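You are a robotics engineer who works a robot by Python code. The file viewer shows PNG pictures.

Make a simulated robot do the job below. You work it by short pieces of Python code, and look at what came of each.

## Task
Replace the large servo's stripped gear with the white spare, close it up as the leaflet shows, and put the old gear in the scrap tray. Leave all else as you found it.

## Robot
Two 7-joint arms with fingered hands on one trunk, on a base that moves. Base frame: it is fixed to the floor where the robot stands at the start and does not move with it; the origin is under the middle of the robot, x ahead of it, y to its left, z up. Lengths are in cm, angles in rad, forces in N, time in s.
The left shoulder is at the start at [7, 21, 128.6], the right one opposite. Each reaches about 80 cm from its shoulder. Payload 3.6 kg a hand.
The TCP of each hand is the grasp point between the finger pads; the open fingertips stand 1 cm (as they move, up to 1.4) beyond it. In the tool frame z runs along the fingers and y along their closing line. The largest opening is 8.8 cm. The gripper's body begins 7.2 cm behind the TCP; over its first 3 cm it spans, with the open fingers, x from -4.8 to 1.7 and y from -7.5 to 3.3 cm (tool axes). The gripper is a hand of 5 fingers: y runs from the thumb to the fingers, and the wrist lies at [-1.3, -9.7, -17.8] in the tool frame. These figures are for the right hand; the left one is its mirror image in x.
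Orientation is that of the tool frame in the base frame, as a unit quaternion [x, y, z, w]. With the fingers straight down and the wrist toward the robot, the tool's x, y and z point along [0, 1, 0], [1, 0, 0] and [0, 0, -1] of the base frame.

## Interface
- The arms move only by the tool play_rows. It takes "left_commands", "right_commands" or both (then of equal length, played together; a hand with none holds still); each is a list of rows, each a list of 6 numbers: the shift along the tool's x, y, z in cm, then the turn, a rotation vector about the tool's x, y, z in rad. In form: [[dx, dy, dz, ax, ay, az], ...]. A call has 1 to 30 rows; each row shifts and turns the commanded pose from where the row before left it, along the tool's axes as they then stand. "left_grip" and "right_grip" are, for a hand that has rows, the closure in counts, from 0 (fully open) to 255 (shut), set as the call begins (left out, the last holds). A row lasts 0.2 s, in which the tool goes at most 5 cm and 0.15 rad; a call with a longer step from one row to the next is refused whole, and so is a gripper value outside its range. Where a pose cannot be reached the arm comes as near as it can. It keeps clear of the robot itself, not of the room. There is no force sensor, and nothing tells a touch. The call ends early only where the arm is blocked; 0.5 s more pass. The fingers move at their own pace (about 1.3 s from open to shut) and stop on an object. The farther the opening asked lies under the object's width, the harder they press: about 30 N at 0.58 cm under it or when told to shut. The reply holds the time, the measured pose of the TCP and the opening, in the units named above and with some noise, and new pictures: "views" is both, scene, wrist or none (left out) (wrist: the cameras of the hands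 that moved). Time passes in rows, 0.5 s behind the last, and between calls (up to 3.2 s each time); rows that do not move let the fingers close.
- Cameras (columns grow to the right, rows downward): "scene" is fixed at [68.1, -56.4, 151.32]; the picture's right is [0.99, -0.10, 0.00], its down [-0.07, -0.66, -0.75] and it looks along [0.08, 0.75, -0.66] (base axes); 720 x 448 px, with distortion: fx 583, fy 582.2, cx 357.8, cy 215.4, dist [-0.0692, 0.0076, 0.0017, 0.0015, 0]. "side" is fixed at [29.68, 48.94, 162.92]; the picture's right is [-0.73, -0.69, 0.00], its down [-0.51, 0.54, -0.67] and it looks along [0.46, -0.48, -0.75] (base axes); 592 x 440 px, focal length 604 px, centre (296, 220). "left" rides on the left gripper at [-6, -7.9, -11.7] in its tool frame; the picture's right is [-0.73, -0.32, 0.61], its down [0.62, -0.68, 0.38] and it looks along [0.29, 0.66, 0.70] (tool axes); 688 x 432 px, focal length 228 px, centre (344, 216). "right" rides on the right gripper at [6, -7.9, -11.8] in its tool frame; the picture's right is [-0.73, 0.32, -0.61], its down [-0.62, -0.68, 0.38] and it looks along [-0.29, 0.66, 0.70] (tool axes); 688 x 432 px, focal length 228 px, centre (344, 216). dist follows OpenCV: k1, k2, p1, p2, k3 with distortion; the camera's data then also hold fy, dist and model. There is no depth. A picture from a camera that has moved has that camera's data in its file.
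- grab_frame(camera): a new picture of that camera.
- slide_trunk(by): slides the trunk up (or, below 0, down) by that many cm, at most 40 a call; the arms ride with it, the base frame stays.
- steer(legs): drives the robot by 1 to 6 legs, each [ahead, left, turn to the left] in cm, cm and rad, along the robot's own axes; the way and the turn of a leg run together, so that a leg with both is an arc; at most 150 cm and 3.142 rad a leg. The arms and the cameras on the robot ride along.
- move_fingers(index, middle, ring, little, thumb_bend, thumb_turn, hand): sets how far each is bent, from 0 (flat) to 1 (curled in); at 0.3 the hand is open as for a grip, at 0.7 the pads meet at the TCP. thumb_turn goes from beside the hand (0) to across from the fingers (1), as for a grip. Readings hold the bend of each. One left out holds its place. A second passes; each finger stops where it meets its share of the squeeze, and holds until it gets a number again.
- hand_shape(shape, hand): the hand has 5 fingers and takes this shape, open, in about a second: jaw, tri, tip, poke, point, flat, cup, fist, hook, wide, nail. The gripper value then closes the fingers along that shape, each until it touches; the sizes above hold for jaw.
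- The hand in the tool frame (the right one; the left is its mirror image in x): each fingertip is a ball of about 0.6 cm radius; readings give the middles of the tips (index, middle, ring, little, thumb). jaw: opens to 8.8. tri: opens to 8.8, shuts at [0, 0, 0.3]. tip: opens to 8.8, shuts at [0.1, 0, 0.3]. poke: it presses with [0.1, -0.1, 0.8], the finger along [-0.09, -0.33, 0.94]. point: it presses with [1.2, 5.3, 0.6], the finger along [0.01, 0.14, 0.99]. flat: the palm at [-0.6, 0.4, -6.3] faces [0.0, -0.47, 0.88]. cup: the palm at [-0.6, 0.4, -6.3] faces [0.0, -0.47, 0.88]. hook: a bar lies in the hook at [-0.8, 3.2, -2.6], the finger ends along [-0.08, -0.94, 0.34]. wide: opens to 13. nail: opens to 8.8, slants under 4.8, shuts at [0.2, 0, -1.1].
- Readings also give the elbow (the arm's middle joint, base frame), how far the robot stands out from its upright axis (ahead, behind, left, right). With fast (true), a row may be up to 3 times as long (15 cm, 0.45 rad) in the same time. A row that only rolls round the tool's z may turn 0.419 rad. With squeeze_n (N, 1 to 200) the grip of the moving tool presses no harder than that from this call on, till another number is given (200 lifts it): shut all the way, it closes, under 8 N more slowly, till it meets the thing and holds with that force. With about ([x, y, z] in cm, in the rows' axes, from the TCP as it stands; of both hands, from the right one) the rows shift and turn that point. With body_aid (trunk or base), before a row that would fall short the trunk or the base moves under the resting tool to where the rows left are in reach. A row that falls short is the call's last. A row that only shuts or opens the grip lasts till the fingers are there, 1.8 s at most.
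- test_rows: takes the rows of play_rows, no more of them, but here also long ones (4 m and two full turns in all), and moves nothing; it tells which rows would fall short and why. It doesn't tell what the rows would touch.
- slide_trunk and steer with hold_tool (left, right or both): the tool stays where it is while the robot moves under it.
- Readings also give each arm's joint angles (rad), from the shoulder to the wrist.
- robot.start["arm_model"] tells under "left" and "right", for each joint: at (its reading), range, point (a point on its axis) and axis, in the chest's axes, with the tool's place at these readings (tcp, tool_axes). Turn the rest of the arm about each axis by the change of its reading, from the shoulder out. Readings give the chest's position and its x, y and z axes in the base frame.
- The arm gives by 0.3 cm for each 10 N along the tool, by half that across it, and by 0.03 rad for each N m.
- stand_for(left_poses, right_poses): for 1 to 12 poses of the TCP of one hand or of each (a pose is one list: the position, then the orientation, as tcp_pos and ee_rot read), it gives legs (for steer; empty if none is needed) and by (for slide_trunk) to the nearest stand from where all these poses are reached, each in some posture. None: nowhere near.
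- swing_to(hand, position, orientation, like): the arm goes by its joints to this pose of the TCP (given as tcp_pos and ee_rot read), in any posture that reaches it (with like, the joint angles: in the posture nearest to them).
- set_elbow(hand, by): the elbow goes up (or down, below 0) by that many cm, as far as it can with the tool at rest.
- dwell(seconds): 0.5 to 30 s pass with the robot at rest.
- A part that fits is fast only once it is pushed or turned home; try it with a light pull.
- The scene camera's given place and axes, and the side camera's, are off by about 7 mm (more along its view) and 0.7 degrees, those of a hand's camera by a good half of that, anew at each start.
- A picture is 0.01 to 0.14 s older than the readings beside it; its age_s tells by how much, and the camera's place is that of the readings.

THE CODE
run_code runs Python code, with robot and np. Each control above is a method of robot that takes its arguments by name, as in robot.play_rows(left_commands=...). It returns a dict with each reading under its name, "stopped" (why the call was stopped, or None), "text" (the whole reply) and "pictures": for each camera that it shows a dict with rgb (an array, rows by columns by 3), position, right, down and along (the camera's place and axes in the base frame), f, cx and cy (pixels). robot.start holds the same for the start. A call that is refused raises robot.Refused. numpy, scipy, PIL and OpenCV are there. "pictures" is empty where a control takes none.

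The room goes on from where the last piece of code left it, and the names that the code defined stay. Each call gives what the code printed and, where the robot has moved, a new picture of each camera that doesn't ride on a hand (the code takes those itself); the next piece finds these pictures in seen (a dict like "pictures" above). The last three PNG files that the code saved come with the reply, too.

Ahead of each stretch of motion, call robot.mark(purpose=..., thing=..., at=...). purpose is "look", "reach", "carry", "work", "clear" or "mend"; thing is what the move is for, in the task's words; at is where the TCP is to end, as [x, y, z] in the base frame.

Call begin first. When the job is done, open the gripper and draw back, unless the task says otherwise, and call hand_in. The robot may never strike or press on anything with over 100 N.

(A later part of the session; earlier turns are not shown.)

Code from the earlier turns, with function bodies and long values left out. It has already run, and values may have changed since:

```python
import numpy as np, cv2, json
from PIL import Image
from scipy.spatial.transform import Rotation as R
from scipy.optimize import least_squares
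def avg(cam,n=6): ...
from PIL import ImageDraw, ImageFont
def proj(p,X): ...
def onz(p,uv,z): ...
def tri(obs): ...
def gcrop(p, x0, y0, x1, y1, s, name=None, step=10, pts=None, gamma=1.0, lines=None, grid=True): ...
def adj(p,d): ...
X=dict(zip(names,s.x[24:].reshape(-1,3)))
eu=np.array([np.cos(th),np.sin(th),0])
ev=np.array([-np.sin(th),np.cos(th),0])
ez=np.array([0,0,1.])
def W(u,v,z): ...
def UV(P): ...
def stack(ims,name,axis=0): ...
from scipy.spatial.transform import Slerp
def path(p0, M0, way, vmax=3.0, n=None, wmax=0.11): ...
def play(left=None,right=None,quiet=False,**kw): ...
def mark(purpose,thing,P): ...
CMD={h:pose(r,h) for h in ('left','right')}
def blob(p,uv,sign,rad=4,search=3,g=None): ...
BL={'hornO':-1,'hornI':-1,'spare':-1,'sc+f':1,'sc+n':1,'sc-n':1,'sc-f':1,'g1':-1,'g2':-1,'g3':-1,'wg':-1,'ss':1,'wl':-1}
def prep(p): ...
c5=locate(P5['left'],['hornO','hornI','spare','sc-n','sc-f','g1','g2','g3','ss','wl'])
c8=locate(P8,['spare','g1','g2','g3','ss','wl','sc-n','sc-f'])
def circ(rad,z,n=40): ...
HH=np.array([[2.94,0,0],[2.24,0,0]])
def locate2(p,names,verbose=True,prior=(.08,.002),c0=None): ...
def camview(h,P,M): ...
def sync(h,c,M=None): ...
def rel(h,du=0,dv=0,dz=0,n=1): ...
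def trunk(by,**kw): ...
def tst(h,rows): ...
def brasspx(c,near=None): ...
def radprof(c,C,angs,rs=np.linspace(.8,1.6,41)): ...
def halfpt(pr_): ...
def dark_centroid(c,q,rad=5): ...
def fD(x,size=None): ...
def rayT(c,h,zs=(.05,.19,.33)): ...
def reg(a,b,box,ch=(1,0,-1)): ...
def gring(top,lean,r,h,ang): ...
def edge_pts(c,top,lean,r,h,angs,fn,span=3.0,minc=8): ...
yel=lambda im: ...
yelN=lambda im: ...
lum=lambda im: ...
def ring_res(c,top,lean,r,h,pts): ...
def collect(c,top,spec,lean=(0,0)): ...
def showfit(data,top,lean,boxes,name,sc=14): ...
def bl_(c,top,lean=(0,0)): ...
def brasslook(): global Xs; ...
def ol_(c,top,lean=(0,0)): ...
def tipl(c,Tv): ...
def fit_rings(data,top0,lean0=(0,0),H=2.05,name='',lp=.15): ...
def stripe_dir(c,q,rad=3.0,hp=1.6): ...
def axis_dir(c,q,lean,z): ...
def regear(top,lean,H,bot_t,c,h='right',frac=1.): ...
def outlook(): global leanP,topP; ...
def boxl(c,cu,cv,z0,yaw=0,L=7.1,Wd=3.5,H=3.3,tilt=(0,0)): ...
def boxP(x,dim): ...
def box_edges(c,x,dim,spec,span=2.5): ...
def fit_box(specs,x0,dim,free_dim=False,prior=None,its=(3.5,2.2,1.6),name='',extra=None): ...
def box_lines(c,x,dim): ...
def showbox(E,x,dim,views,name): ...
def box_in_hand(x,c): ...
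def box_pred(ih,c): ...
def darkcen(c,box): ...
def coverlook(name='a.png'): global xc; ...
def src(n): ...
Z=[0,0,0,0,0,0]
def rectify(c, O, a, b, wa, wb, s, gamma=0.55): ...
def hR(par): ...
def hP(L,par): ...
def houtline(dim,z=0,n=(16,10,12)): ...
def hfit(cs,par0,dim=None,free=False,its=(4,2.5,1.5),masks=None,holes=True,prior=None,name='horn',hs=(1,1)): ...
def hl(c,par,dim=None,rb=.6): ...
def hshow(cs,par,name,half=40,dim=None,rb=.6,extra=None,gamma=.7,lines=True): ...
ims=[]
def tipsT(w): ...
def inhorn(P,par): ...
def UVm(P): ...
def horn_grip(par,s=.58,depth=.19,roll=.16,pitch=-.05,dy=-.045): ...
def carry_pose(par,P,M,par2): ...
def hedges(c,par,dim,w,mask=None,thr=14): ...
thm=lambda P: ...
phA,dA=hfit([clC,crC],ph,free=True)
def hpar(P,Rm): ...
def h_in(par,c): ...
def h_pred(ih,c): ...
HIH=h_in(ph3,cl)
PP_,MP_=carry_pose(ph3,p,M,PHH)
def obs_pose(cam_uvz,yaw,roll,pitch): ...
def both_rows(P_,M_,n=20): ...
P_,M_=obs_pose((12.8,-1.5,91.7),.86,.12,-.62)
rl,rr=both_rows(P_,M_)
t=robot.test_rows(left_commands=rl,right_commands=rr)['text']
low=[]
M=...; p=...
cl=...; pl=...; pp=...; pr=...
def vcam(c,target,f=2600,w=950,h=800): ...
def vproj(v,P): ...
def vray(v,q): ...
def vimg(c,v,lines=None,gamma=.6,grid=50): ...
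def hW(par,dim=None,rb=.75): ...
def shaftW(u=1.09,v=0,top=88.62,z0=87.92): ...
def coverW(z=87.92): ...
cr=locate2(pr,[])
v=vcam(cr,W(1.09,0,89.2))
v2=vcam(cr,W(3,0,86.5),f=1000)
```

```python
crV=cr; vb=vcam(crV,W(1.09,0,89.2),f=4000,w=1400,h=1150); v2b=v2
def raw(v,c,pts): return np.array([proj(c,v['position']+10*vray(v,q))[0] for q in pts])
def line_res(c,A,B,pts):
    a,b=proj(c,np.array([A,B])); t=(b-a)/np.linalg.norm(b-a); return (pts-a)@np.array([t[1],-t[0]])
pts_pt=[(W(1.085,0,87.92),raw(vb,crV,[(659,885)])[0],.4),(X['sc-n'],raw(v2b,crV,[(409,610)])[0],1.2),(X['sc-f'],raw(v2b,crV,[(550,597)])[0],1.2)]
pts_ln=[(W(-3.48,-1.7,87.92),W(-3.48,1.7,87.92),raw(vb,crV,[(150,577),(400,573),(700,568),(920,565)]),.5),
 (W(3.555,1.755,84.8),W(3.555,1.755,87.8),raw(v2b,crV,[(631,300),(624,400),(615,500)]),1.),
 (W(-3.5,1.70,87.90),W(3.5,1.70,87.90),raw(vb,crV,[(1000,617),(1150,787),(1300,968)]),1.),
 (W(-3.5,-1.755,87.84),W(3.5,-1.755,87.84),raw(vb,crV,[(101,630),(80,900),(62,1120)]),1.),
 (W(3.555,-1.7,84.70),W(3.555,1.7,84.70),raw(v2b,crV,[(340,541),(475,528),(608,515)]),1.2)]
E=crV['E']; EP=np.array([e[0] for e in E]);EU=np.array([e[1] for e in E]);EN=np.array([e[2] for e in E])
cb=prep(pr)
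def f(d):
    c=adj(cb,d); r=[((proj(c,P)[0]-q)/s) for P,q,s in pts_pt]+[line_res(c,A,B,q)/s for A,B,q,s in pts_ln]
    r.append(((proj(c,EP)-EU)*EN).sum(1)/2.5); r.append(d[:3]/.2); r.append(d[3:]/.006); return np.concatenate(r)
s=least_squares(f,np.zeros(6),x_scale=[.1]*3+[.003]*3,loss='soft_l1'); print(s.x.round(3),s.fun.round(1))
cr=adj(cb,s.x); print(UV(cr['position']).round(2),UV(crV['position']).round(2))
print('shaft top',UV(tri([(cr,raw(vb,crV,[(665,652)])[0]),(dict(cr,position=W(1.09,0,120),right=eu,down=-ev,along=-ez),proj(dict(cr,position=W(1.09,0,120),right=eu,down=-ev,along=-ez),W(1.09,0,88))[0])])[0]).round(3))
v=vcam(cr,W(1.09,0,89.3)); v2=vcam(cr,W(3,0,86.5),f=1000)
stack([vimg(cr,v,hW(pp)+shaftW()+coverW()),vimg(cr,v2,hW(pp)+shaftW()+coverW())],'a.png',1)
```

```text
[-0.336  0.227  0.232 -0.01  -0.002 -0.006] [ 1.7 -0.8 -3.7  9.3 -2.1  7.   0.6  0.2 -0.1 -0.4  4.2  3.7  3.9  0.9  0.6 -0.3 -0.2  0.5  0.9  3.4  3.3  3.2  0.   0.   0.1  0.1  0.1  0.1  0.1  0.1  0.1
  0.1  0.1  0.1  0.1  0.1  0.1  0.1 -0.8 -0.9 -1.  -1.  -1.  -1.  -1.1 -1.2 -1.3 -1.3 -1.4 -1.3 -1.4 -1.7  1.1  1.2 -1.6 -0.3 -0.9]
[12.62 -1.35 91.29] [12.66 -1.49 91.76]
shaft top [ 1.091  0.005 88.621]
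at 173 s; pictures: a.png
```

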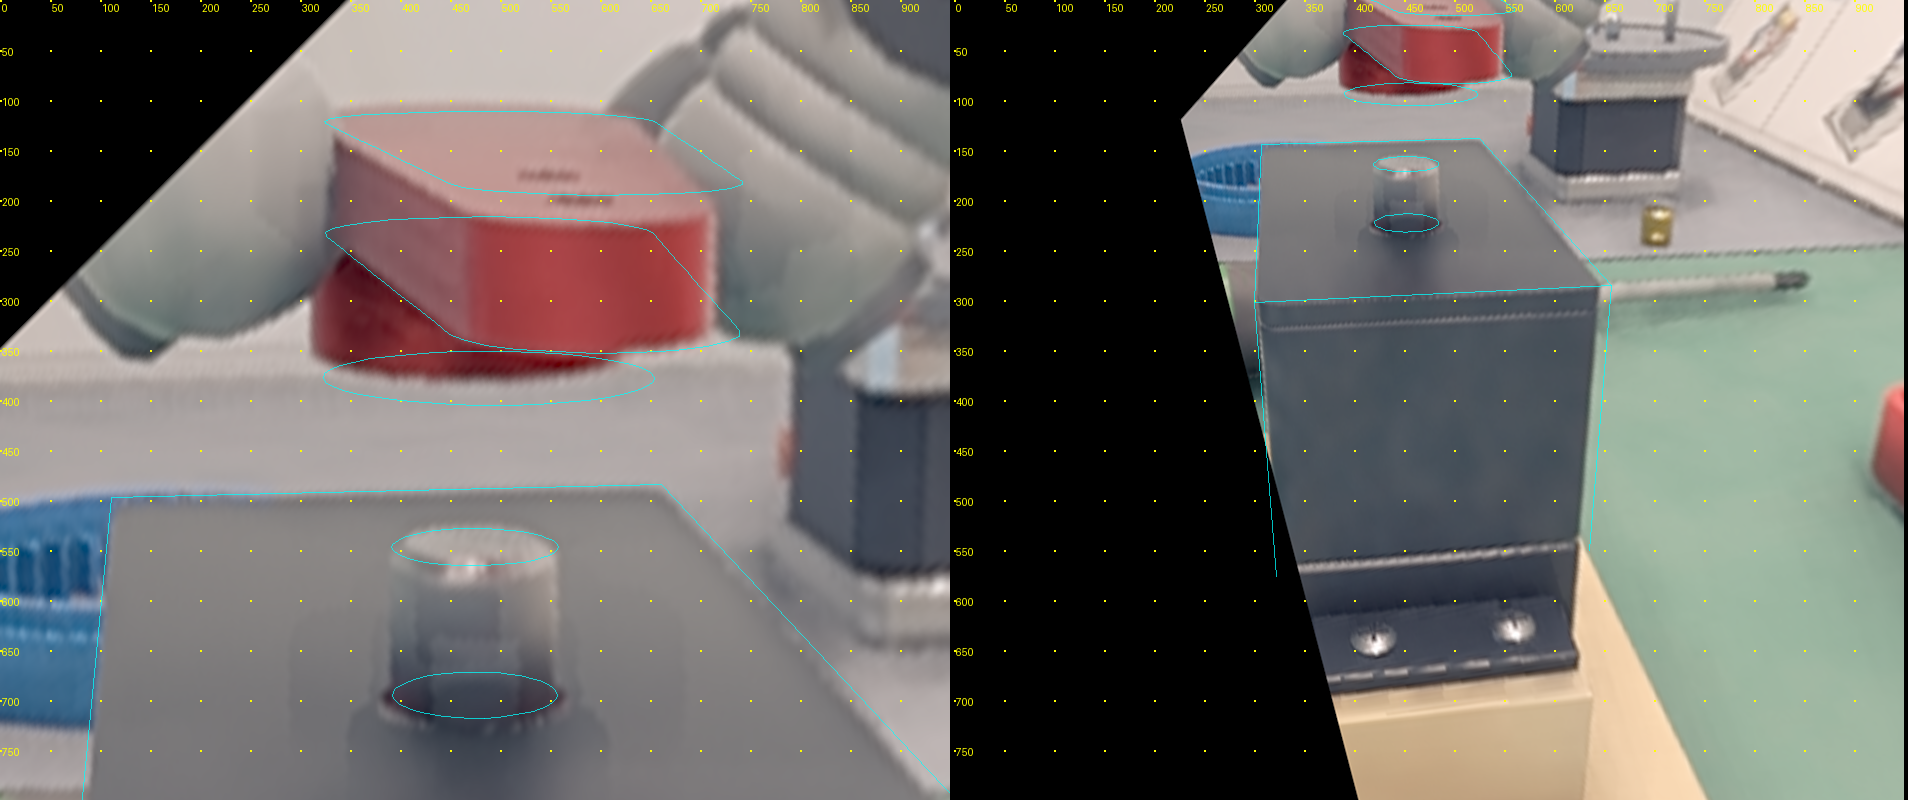

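```python
print(BL)
crC2=cr
for names in (['sc-n','sc-f'],['sc-n','sc-f','g1','g2','g3','wl']):
    try:
        cl=locate2(pl,names)
        hr=raw(vb,crV,[(826,118),(777,79)])
        hlft=[blob(cl,proj(cl,hP(HH[i],pp))[0],-1,search=2)[0] for i in (0,1)]
        for c_ in (cr,):
            T=[tri([(cl,hlft[i]),(c_,hr[i])]) for i in (0,1)]
            print([(UV(t[0]).round(3),t[1]) for t in T])
        print('on z',[UV(onz(cl,hlft[i],90.52)).round(3) for i in (0,1)])
    except Exception as e: print('err',e)
c5n=locate2(dict(c5),['sc-n','sc-f']) if False else c5
print('ref c5',[UV(onz(c5,blob(c5,proj(c5,X[k])[0],-1,search=3)[0],89.15)).round(3) for k in ('hornO','hornI')], c5.get('obs'))
ims=[]
for c in (cl,c5):
    I=rectify(c,W(-4.5,3,87.92),eu,-ev,10,6,90,gamma=.5); D=ImageDraw.Draw(I)
    D.rectangle([(4.5-3.5)*90,(3-1.7)*90,(4.5+3.5)*90,(3+1.7)*90],outline=(0,255,255)); D.ellipse([(4.5+1.09-.43)*90,(3-.43)*90,(4.5+1.09+.43)*90,(3+.43)*90],outline=(0,255,255))
    ims.append(I)
stack(ims,'a.png',1)
```

```text
{'hornO': -1, 'hornI': -1, 'spare': -1, 'sc+f': 1, 'sc+n': 1, 'sc-n': 1, 'sc-f': 1, 'g1': -1, 'g2': -1, 'g3': -1, 'wg': -1, 'ss': 1, 'wl': -1, 'bp': 1}
loc left d [ 0.044  0.112  0.012  0.001 -0.001 -0.002] edges 66 rms 0.5 {'sc-n': [-0.1, -0.1], 'sc-f': [0.1, -0.4]}
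   tool uvz [ 1.637  0.074 90.806] rot [-0.0293  0.0495  0.0927]
[(array([ 4.001,  0.019, 90.487]), array([ 0.9,  1.1,  0.4, -0.2])), (array([ 3.311,  0.011, 90.514]), array([ 0.8,  0.9,  0.4, -0.1]))]
on z [array([ 4.   ,  0.112, 90.52 ]), array([ 3.299,  0.111, 90.52 ])]
loc left d [ 0.073  0.118  0.015  0.001  0.001 -0.   ] edges 65 rms 0.53 {'sc-n': [-0.1, -0.0], 'sc-f': [0.2, -0.3], 'g1': [-0.1, -0.1], 'g2': [-0.1, -0.2], 'g3': [-0.0, -0.2], 'wl': [-1.8, 0.6]}
   tool uvz [ 1.634  0.07  90.8  ] rot [-0.0308  0.0498  0.091 ]
[(array([ 3.999,  0.019, 90.487]), array([ 0.9,  1. ,  0.4, -0.1])), (array([ 3.309,  0.011, 90.513]), array([ 0.7,  0.9,  0.4, -0.1]))]
on z [array([ 3.998,  0.107, 90.52 ]), array([ 3.298,  0.105, 90.52 ])]
Traceback (most recent call last):
  File "code179", line 14, in <module>
    print('ref c5',[UV(onz(c5,blob(c5,proj(c5,X[k])[0],-1,search=3)[0],89.15)).round(3) for k in ('hornO','hornI')], c5.get('obs'))
                              ~~~~~~~~~~~~~~~~~~~~~~~~~~~~~~~~~~~~~^^^
TypeError: 'NoneType' object is not subscriptable
at 173 s; pictures: none, as the robot has not moved
```

```python
c5n=locate2(c5,['sc-n','sc-f','g1','g2','g3','wl'],c0=c5) if False else c5
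ims=[]
for c in (cl,c5):
    I=rectify(c,W(-4.5,3,87.92),eu,-ev,10,6,90,gamma=.5); D=ImageDraw.Draw(I)
    D.rectangle([(4.5-3.5)*90,(3-1.7)*90,(4.5+3.5)*90,(3+1.7)*90],outline=(0,255,255)); D.ellipse([(4.5+1.09-.43)*90,(3-.43)*90,(4.5+1.09+.43)*90,(3+.43)*90],outline=(0,255,255))
    ims.append(I)
stack(ims,'a.png',1)
ims=[]
for c,z in ((cl,90.52),(c5,89.15),(c8,89.15)):
    I=rectify(c,W(-.5,2,z),eu,-ev,5.5,4,115,gamma=.5); D=ImageDraw.Draw(I)
    for u in (1.09,3.31,4.01): D.line([((u+.5)*115,200),((u+.5)*115,260)],fill=(0,255,255))
    D.line([(0,230),(630,230)],fill=(0,255,255))
    ims.append(I)
stack(ims,'b.png',1)
print(c5.keys(),c5['f'],cl['f'],c5['cx'],cl['cx'],c5['cy'],cl['cy'],c5.get('dist'),cl.get('dist'),cr.get('dist'),cr['f'])
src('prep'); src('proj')
```

```text
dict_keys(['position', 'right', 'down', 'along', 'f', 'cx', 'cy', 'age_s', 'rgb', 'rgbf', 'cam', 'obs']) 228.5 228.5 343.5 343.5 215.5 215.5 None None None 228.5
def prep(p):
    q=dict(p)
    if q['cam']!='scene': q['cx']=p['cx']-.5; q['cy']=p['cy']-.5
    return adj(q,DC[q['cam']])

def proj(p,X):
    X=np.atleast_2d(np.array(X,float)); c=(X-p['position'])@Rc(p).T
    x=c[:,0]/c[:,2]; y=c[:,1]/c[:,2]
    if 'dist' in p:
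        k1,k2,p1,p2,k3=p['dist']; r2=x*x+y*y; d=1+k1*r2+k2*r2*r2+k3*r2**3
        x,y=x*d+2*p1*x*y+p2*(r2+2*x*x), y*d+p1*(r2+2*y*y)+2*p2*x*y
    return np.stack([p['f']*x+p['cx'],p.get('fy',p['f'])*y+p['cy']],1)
at 173 s; pictures: a.png, b.png
```

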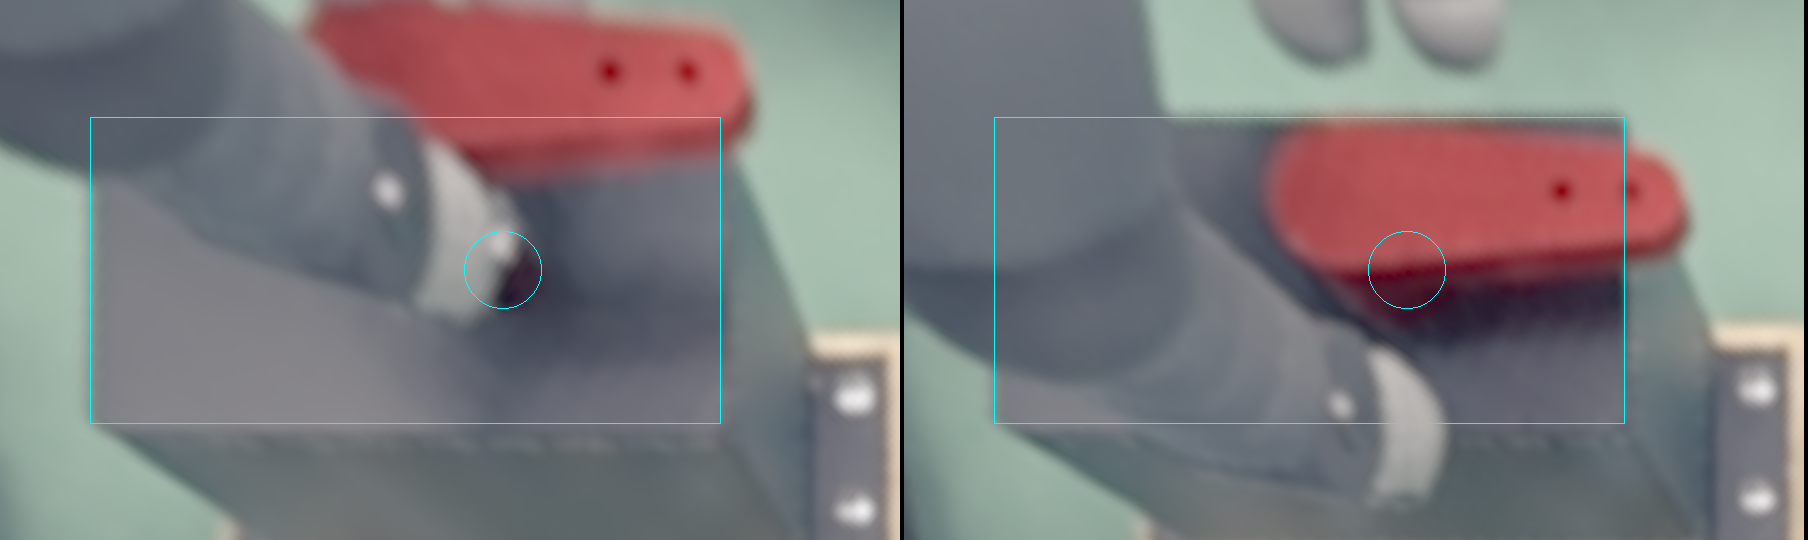

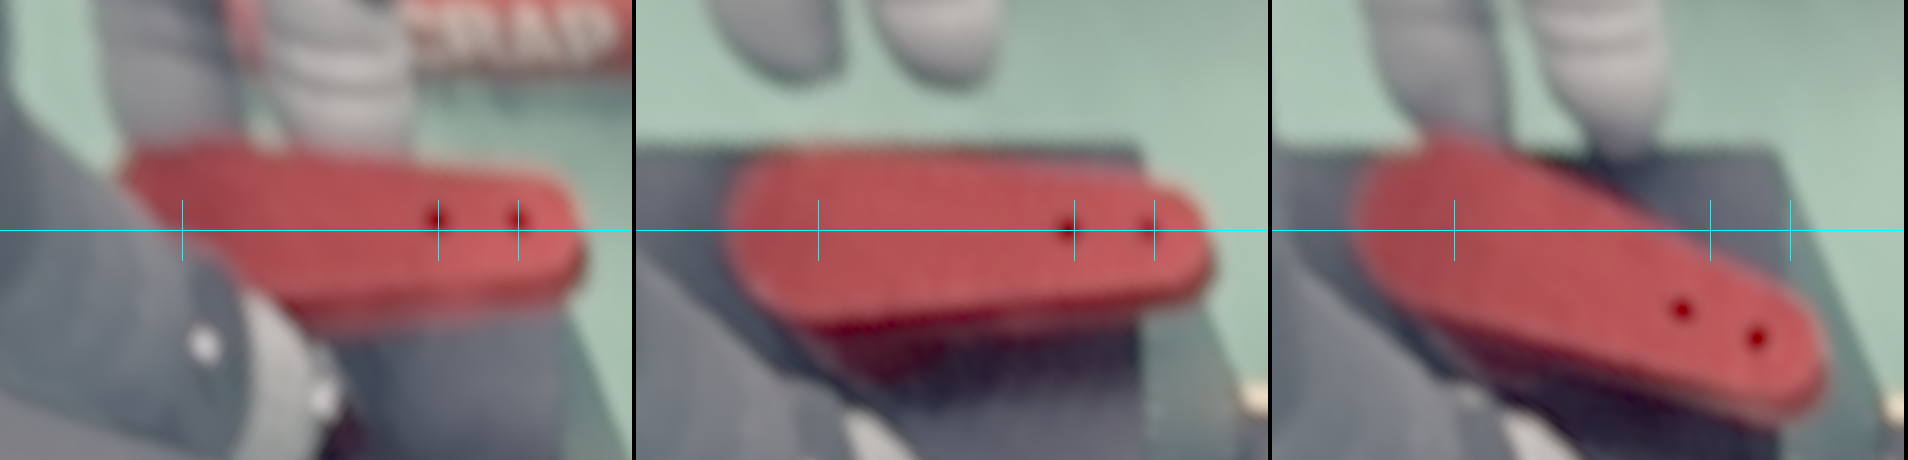

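```python
clP,crP,prP=cl,cr,pr; dR=s.x.copy()
def hornlook(name='a.png',n=14,hz=None):
    global cl,cr,pl,pr,vv
    pl=avg('left',n); pr=avg('right',n)
    cl=locate2(pl,['sc-n','sc-f','g1','g2','g3'])
    cr=dict(crP,rgbf=pr['rgbf'],rgb=pr['rgb'])   # same camera data as at the hover: compare pictures directly
    vv=vcam(crP,W(1.09,0,89.75),f=3300,w=1100,h=850)
    pp=h_pred(HIH,cl); hl_=[blob(cl,proj(cl,hP(HH[i],pp))[0],-1,search=3) for i in (0,1)]
    print('pred',pp[:3].round(2),'holes px',[None if a is None else a[0].round(2) for a in hl_])
    stack([gcrop(cl,312,218,382,298,10.6,gamma=.45,step=5),vimg(cr,vv)],name,1)
print([a.round(2) for a in hlft])
mark('carry','red horn',W(1.63,0.05,89.3))
trunk(-0.72)
hornlook()
```

```text
[array([366.79, 234.72]), array([359.75, 241.61])]
t 173.4 trunk [20.26, -4.08, 118.07]
left uvz [ 1.56  0.02 90.18] err [-0.07  0.    0.23] rot err [-0.002 -0.     0.005] w 1.05 tips [[-0.67, 1.09, 0.32], [0.72, 1.02, 0.45], [0.01, -1.32, 0.31]] q [ 1.55  0.55 -1.89  2.    0.7  -1.27  1.58]
right uvz [ 5.87 11.67 85.07] err [ 0.04 -0.05 -0.06] rot err [-0.003 -0.    -0.003] w 5.11 tips [[0.78, 3.16, 0.44], [-0.75, 3.02, 0.45], [0.04, -3.16, 0.26]] q [ 1.06  0.48 -1.55  1.28 -2.83 -0.04 -2.16]
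loc left d [ 0.028  0.031 -0.054  0.    -0.001 -0.001] edges 64 rms 0.43 {'sc-n': [-0.1, -0.4], 'sc-f': [-0.1, -0.1], 'g1': [0.1, 0.1], 'g2': [-0.2, -0.1], 'g3': [-0.1, -0.1]}
   tool uvz [ 1.597  0.078 90.102] rot [-0.0324  0.0501  0.0912]
pred [ 1.05  0.06 89.89] holes px [array([366.77, 234.66]), array([359.74, 241.53])]
at 173 s; pictures: scene, side, a.png
```

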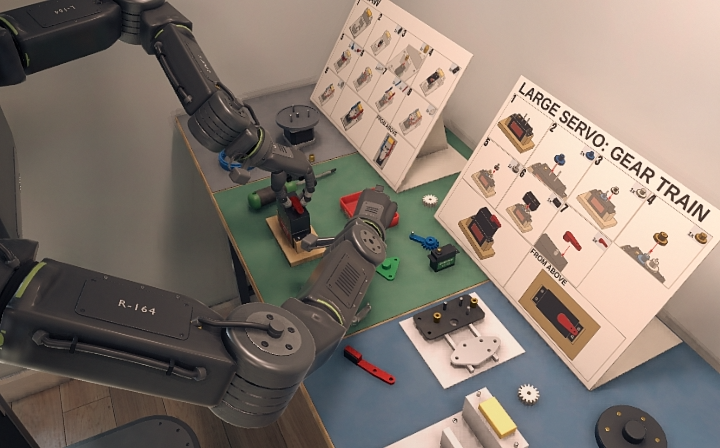

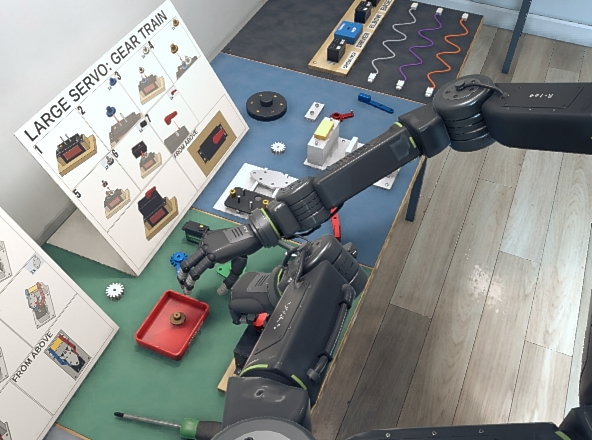

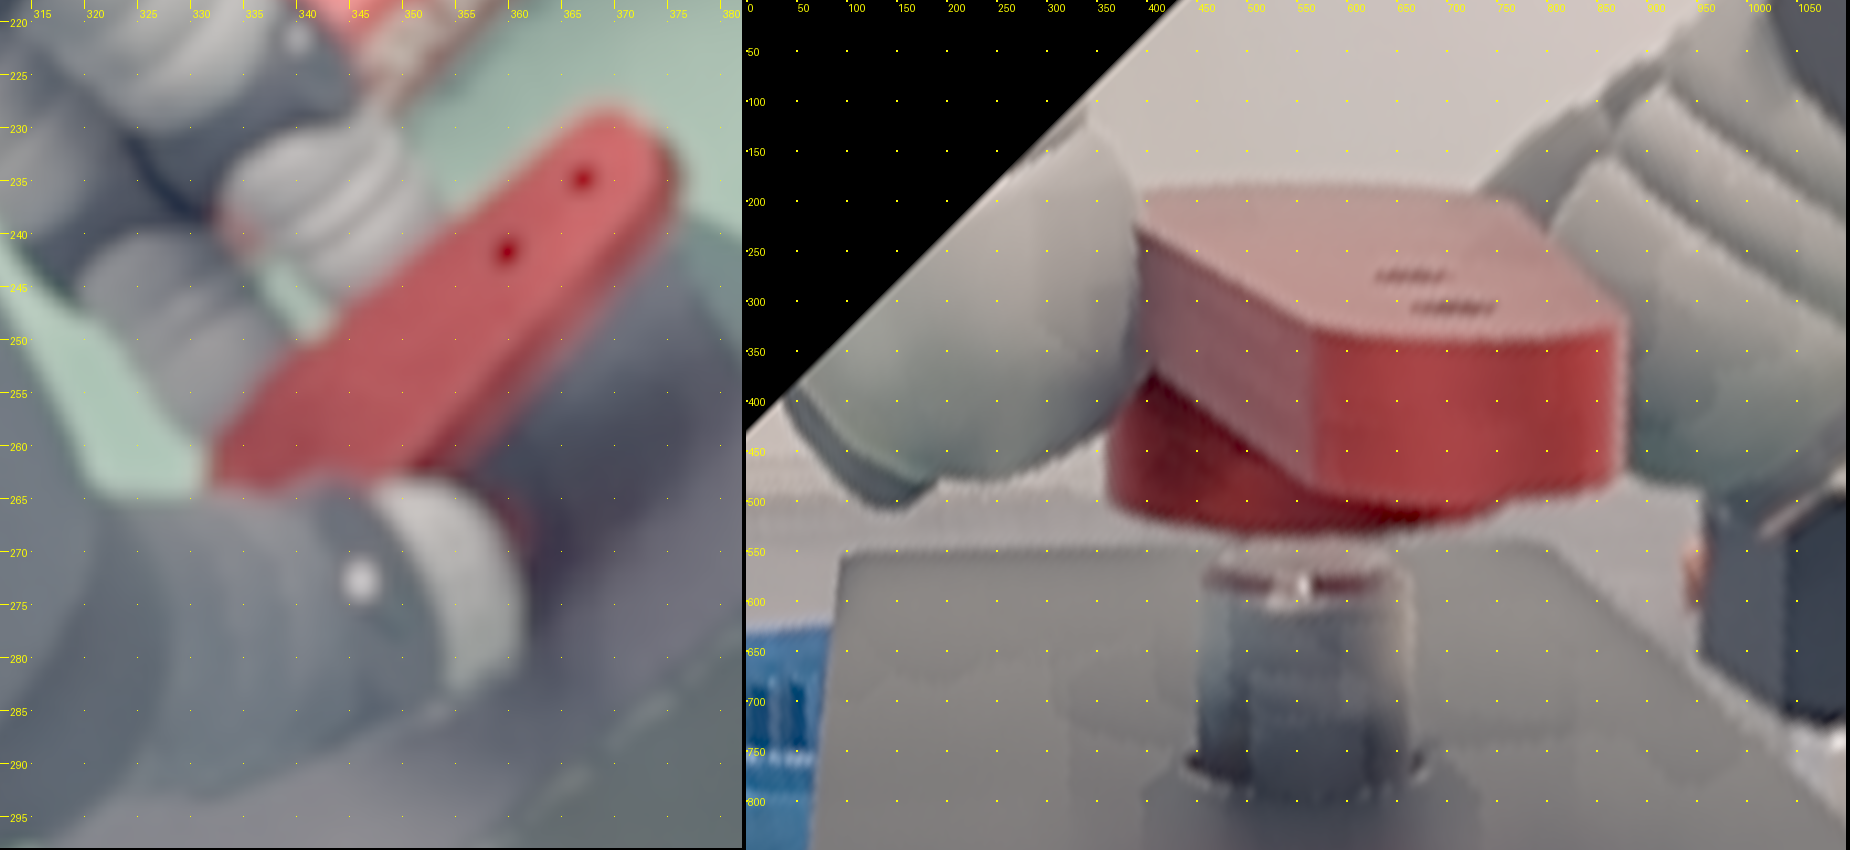

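```python
trunk(-0.45)
hornlook()
```

```text
t 174.3 trunk [20.16, -4.13, 117.58]
left uvz [ 1.43 -0.02 89.61] err [-0.21 -0.05  0.11] rot err [0.001 0.003 0.005] w 1.06 tips [[-0.67, 1.09, 0.32], [0.72, 1.02, 0.45], [0.01, -1.32, 0.31]] q [ 1.56  0.56 -1.9   2.    0.7  -1.27  1.58]
right uvz [ 5.92 11.8  84.57] err [ 0.09  0.07 -0.11] rot err [-0.003 -0.    -0.003] w 5.11 tips [[0.78, 3.16, 0.44], [-0.75, 3.02, 0.45], [0.04, -3.16, 0.26]] q [ 1.07  0.48 -1.56  1.28 -2.76 -0.04 -2.22]
loc left d [ 0.043 -0.022  0.06   0.001  0.     0.001] edges 62 rms 0.19 {'sc-n': [0.0, -0.3], 'sc-f': [-0.1, -0.1], 'g1': [-0.1, 0.1], 'g2': [-0.2, -0.0], 'g3': [-0.1, 0.0]}
   tool uvz [ 1.535  0.089 89.633] rot [-0.0322  0.0496  0.0918]
pred [ 0.99  0.07 89.42] holes px [array([365.7 , 234.02]), array([358.8 , 241.12])]
at 174 s; pictures: scene, side, a.png
```

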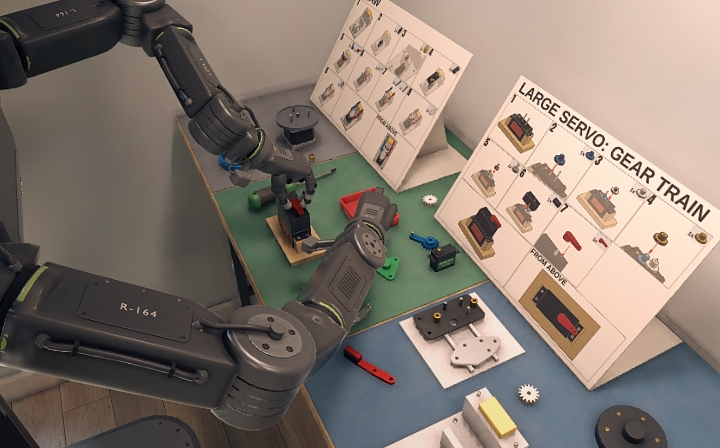

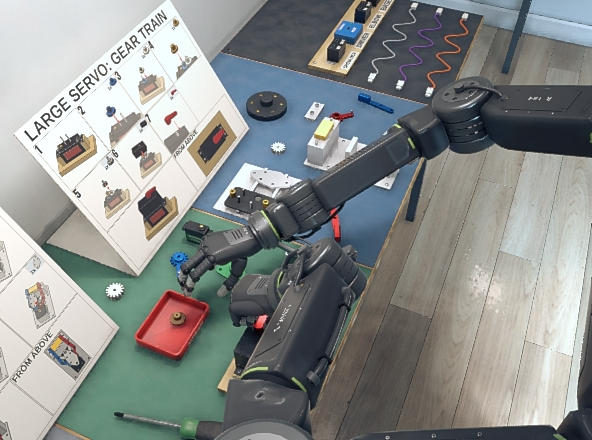

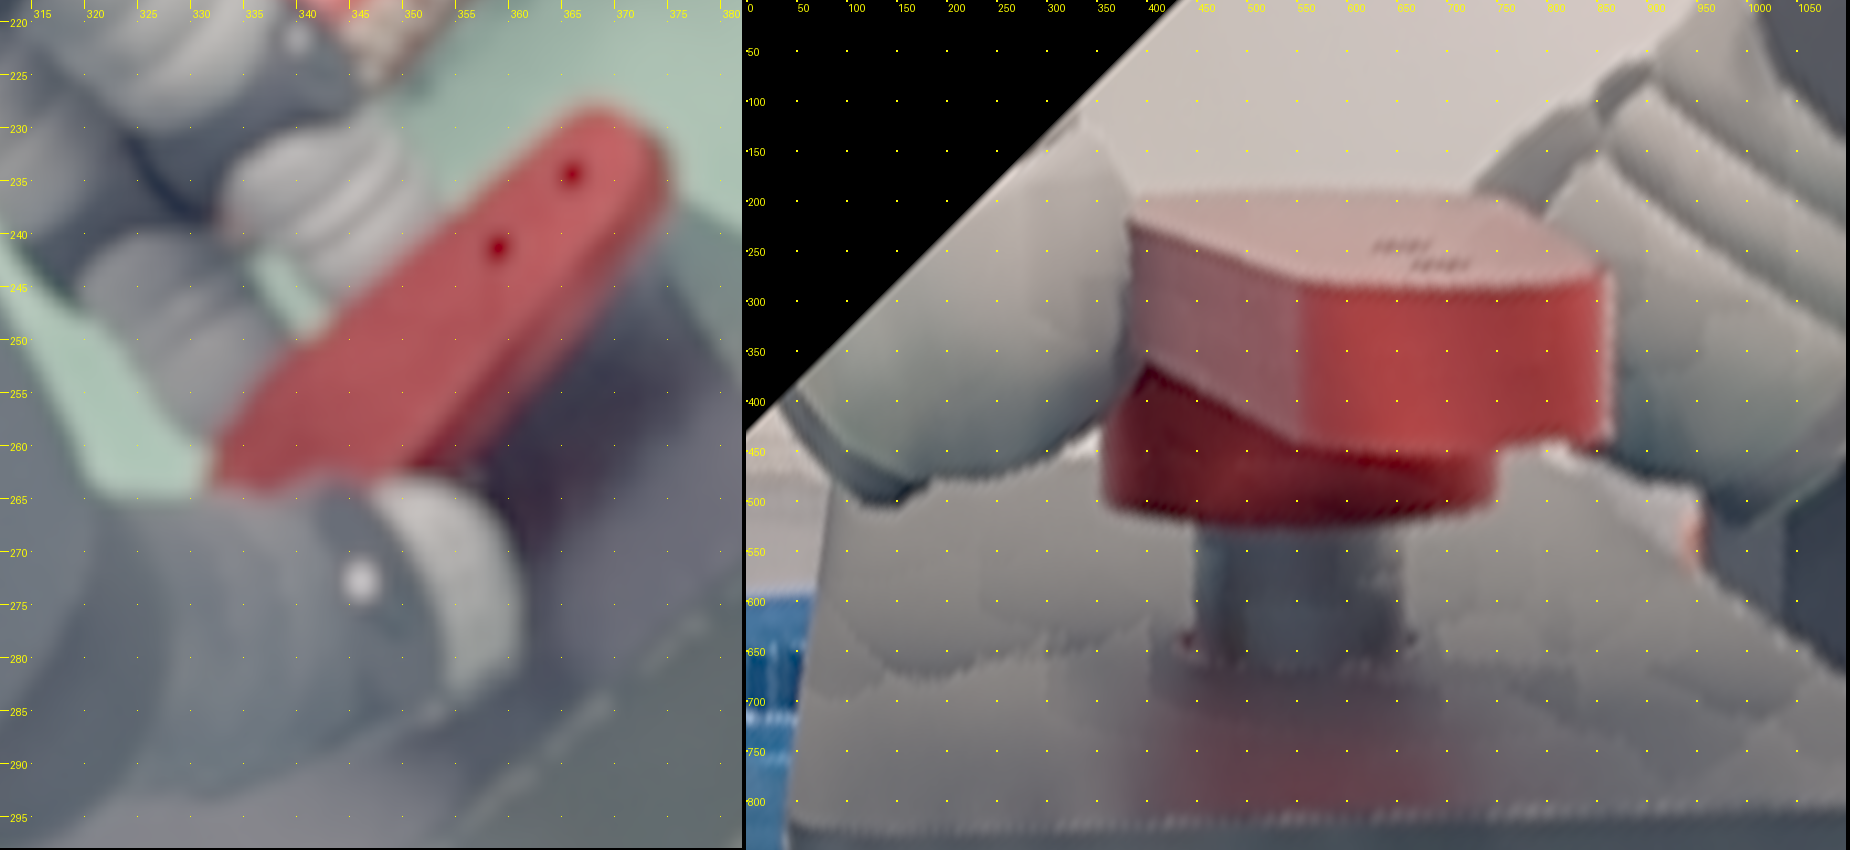

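```python
trunk(-0.25)
hornlook()
```

```text
t 175.0 trunk [20.17, -4.12, 117.58]
left uvz [ 1.54 -0.06 89.47] err [-0.09 -0.09  0.22] rot err [0.001 0.003 0.005] w 1.06 tips [[-0.67, 1.09, 0.32], [0.72, 1.02, 0.45], [0.01, -1.32, 0.31]] q [ 1.55  0.55 -1.9   2.    0.7  -1.26  1.58]
right uvz [ 5.94 12.03 84.48] err [0.11 0.31 0.05] rot err [-0.003 -0.    -0.003] w 5.11 tips [[0.78, 3.16, 0.44], [-0.75, 3.02, 0.45], [0.04, -3.16, 0.26]] q [ 1.06  0.47 -1.56  1.27 -2.76 -0.04 -2.22]
loc left d [ 0.043 -0.041  0.057 -0.    -0.001 -0.   ] edges 62 rms 0.18 {'sc-n': [-0.1, -0.2], 'sc-f': [-0.0, -0.4], 'g1': [0.0, 0.2], 'g2': [-0.3, -0.0], 'g3': [-0.0, -0.1]}
   tool uvz [ 1.543  0.081 89.448] rot [-0.0329  0.0497  0.0922]
pred [ 1.    0.06 89.23] holes px [array([365.71, 234.  ]), array([358.79, 241.12])]
at 175 s; pictures: scene, side, a.png
```

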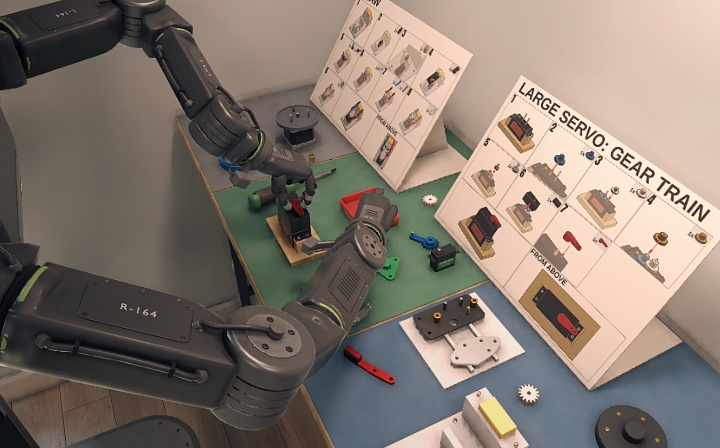

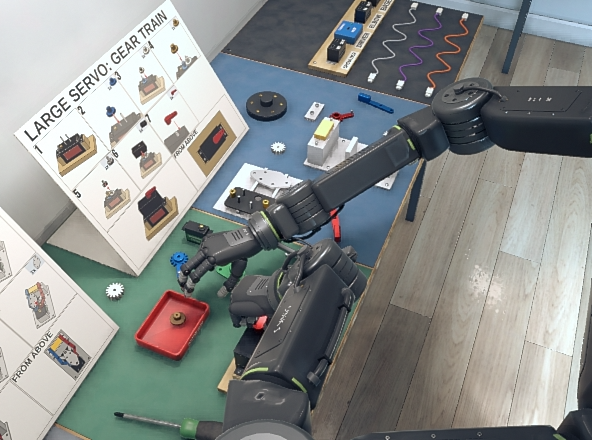

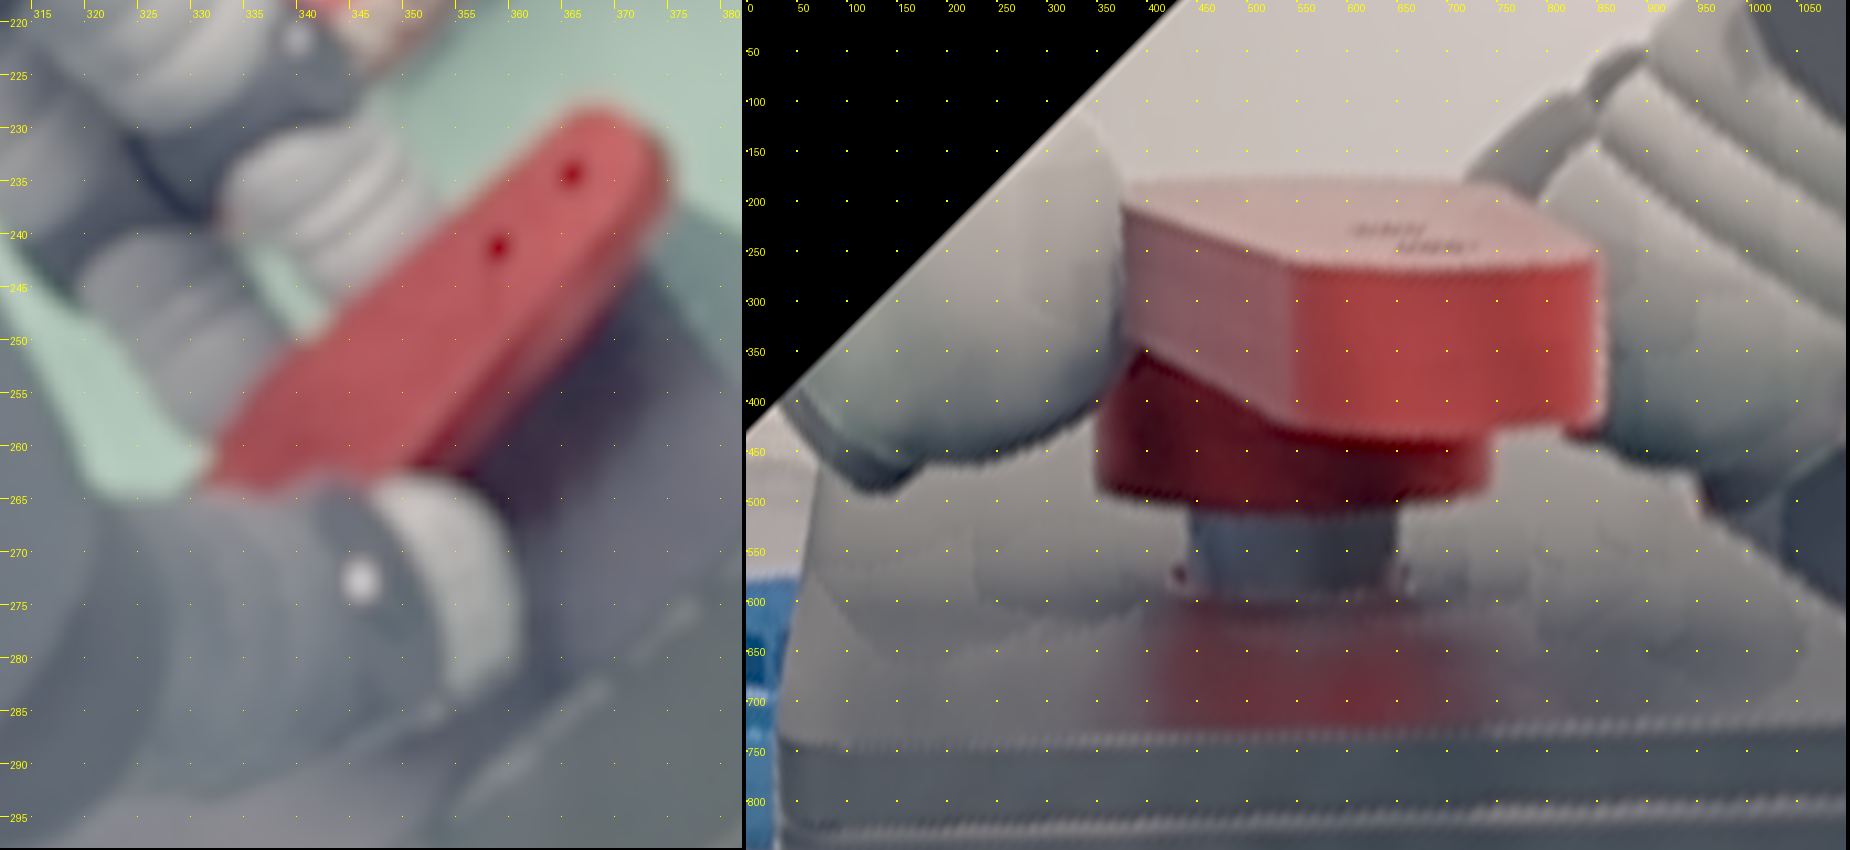

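```python
mark('work','red horn',W(1.6,0.05,88.8))
r=play(left=[Z]+rel('left',0.03,0,-0.65,4),left_grip=250,squeeze_n=14)
hornlook()
```

```text
t 176.3 trunk [20.0, -4.08, 117.48]
left uvz [ 1.54  0.06 89.03] err [-0.12  0.04  0.43] rot err [-0.     0.001  0.005] w 0.96 tips [[-0.68, 0.96, 0.34], [0.65, 1.0, 0.26], [-0.1, -1.09, 0.21]] q [ 1.54  0.55 -1.9   1.99  0.69 -1.26  1.59]
right uvz [ 6.03 11.78 84.45] err [0.2  0.05 0.02] rot err [-0.003 -0.    -0.003] w 5.11 tips [[0.78, 3.16, 0.44], [-0.75, 3.02, 0.45], [0.04, -3.16, 0.26]] q [ 1.06  0.47 -1.56  1.27 -2.76 -0.04 -2.22]
loc left d [ 0.026 -0.007  0.01  -0.001 -0.001  0.   ] edges 62 rms 0.19 {'sc-n': [-0.1, -0.1], 'sc-f': [-0.2, -0.0], 'g1': [0.1, 0.0], 'g2': [-0.1, -0.0], 'g3': [-0.2, -0.0]}
   tool uvz [ 1.624  0.103 89.04 ] rot [-0.0341  0.0499  0.0906]
pred [ 1.08  0.08 88.83] holes px [array([364.6 , 232.47]), array([357.32, 239.47])]
at 176 s; pictures: scene, side, a.png
```

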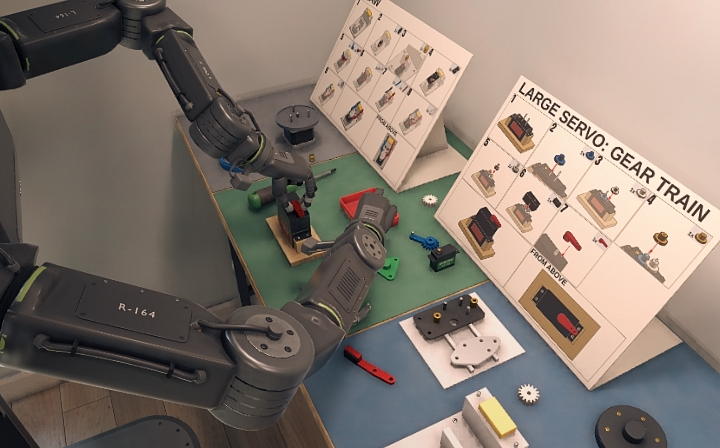

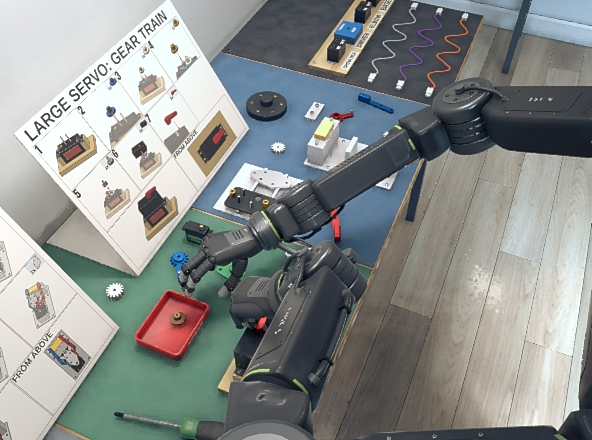

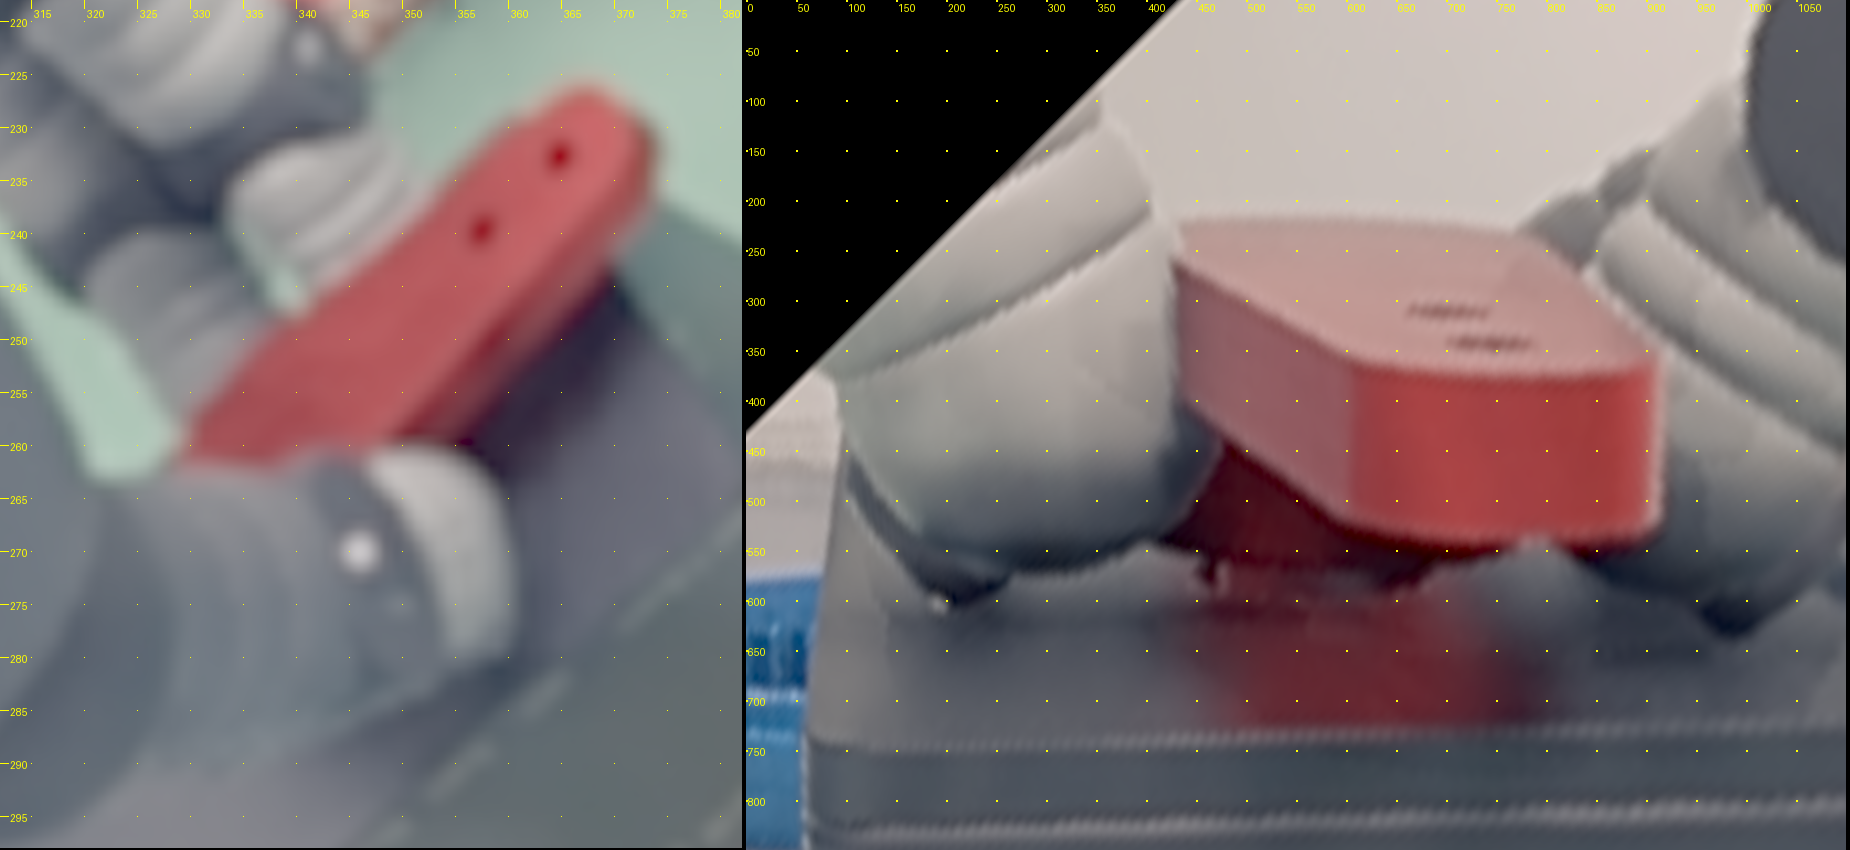

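```python
clS,crS=cl,cr
mark('work','red horn',W(1.6,0.08,89.45))
r=play(left=rel('left',0,0,0.25,2)+rel('left',0,0,0.42,3),left_grip=250,squeeze_n=2.5)
hornlook()
```

```text
t 177.9 trunk [20.26, -4.02, 117.53]
left uvz [ 1.55 -0.07 89.27] err [-0.11 -0.09  0.  ] rot err [0.001 0.    0.007] w 0.95 tips [[-0.84, 1.1, 0.3], [0.7, 0.97, 0.41], [-0.02, -1.36, 0.3]] q [ 1.57  0.55 -1.92  2.    0.7  -1.25  1.6 ]
right uvz [ 5.78 11.85 84.37] err [-0.05  0.12 -0.06] rot err [-0.003 -0.    -0.003] w 5.11 tips [[0.78, 3.16, 0.44], [-0.75, 3.02, 0.45], [0.04, -3.16, 0.26]] q [ 1.06  0.47 -1.56  1.27 -2.76 -0.04 -2.22]
loc left d [ 0.062 -0.048  0.041 -0.    -0.     0.001] edges 62 rms 0.21 {'sc-n': [0.1, -0.3], 'sc-f': [-0.3, -0.1], 'g1': [-0.0, 0.1], 'g2': [-0.2, -0.1], 'g3': [-0.1, 0.0]}
   tool uvz [ 1.612  0.071 89.363] rot [-0.0317  0.0486  0.0919]
pred [ 1.07  0.05 89.15] holes px [array([366.43, 235.57]), array([359.1 , 242.28])]
at 178 s; pictures: scene, side, a.png
```

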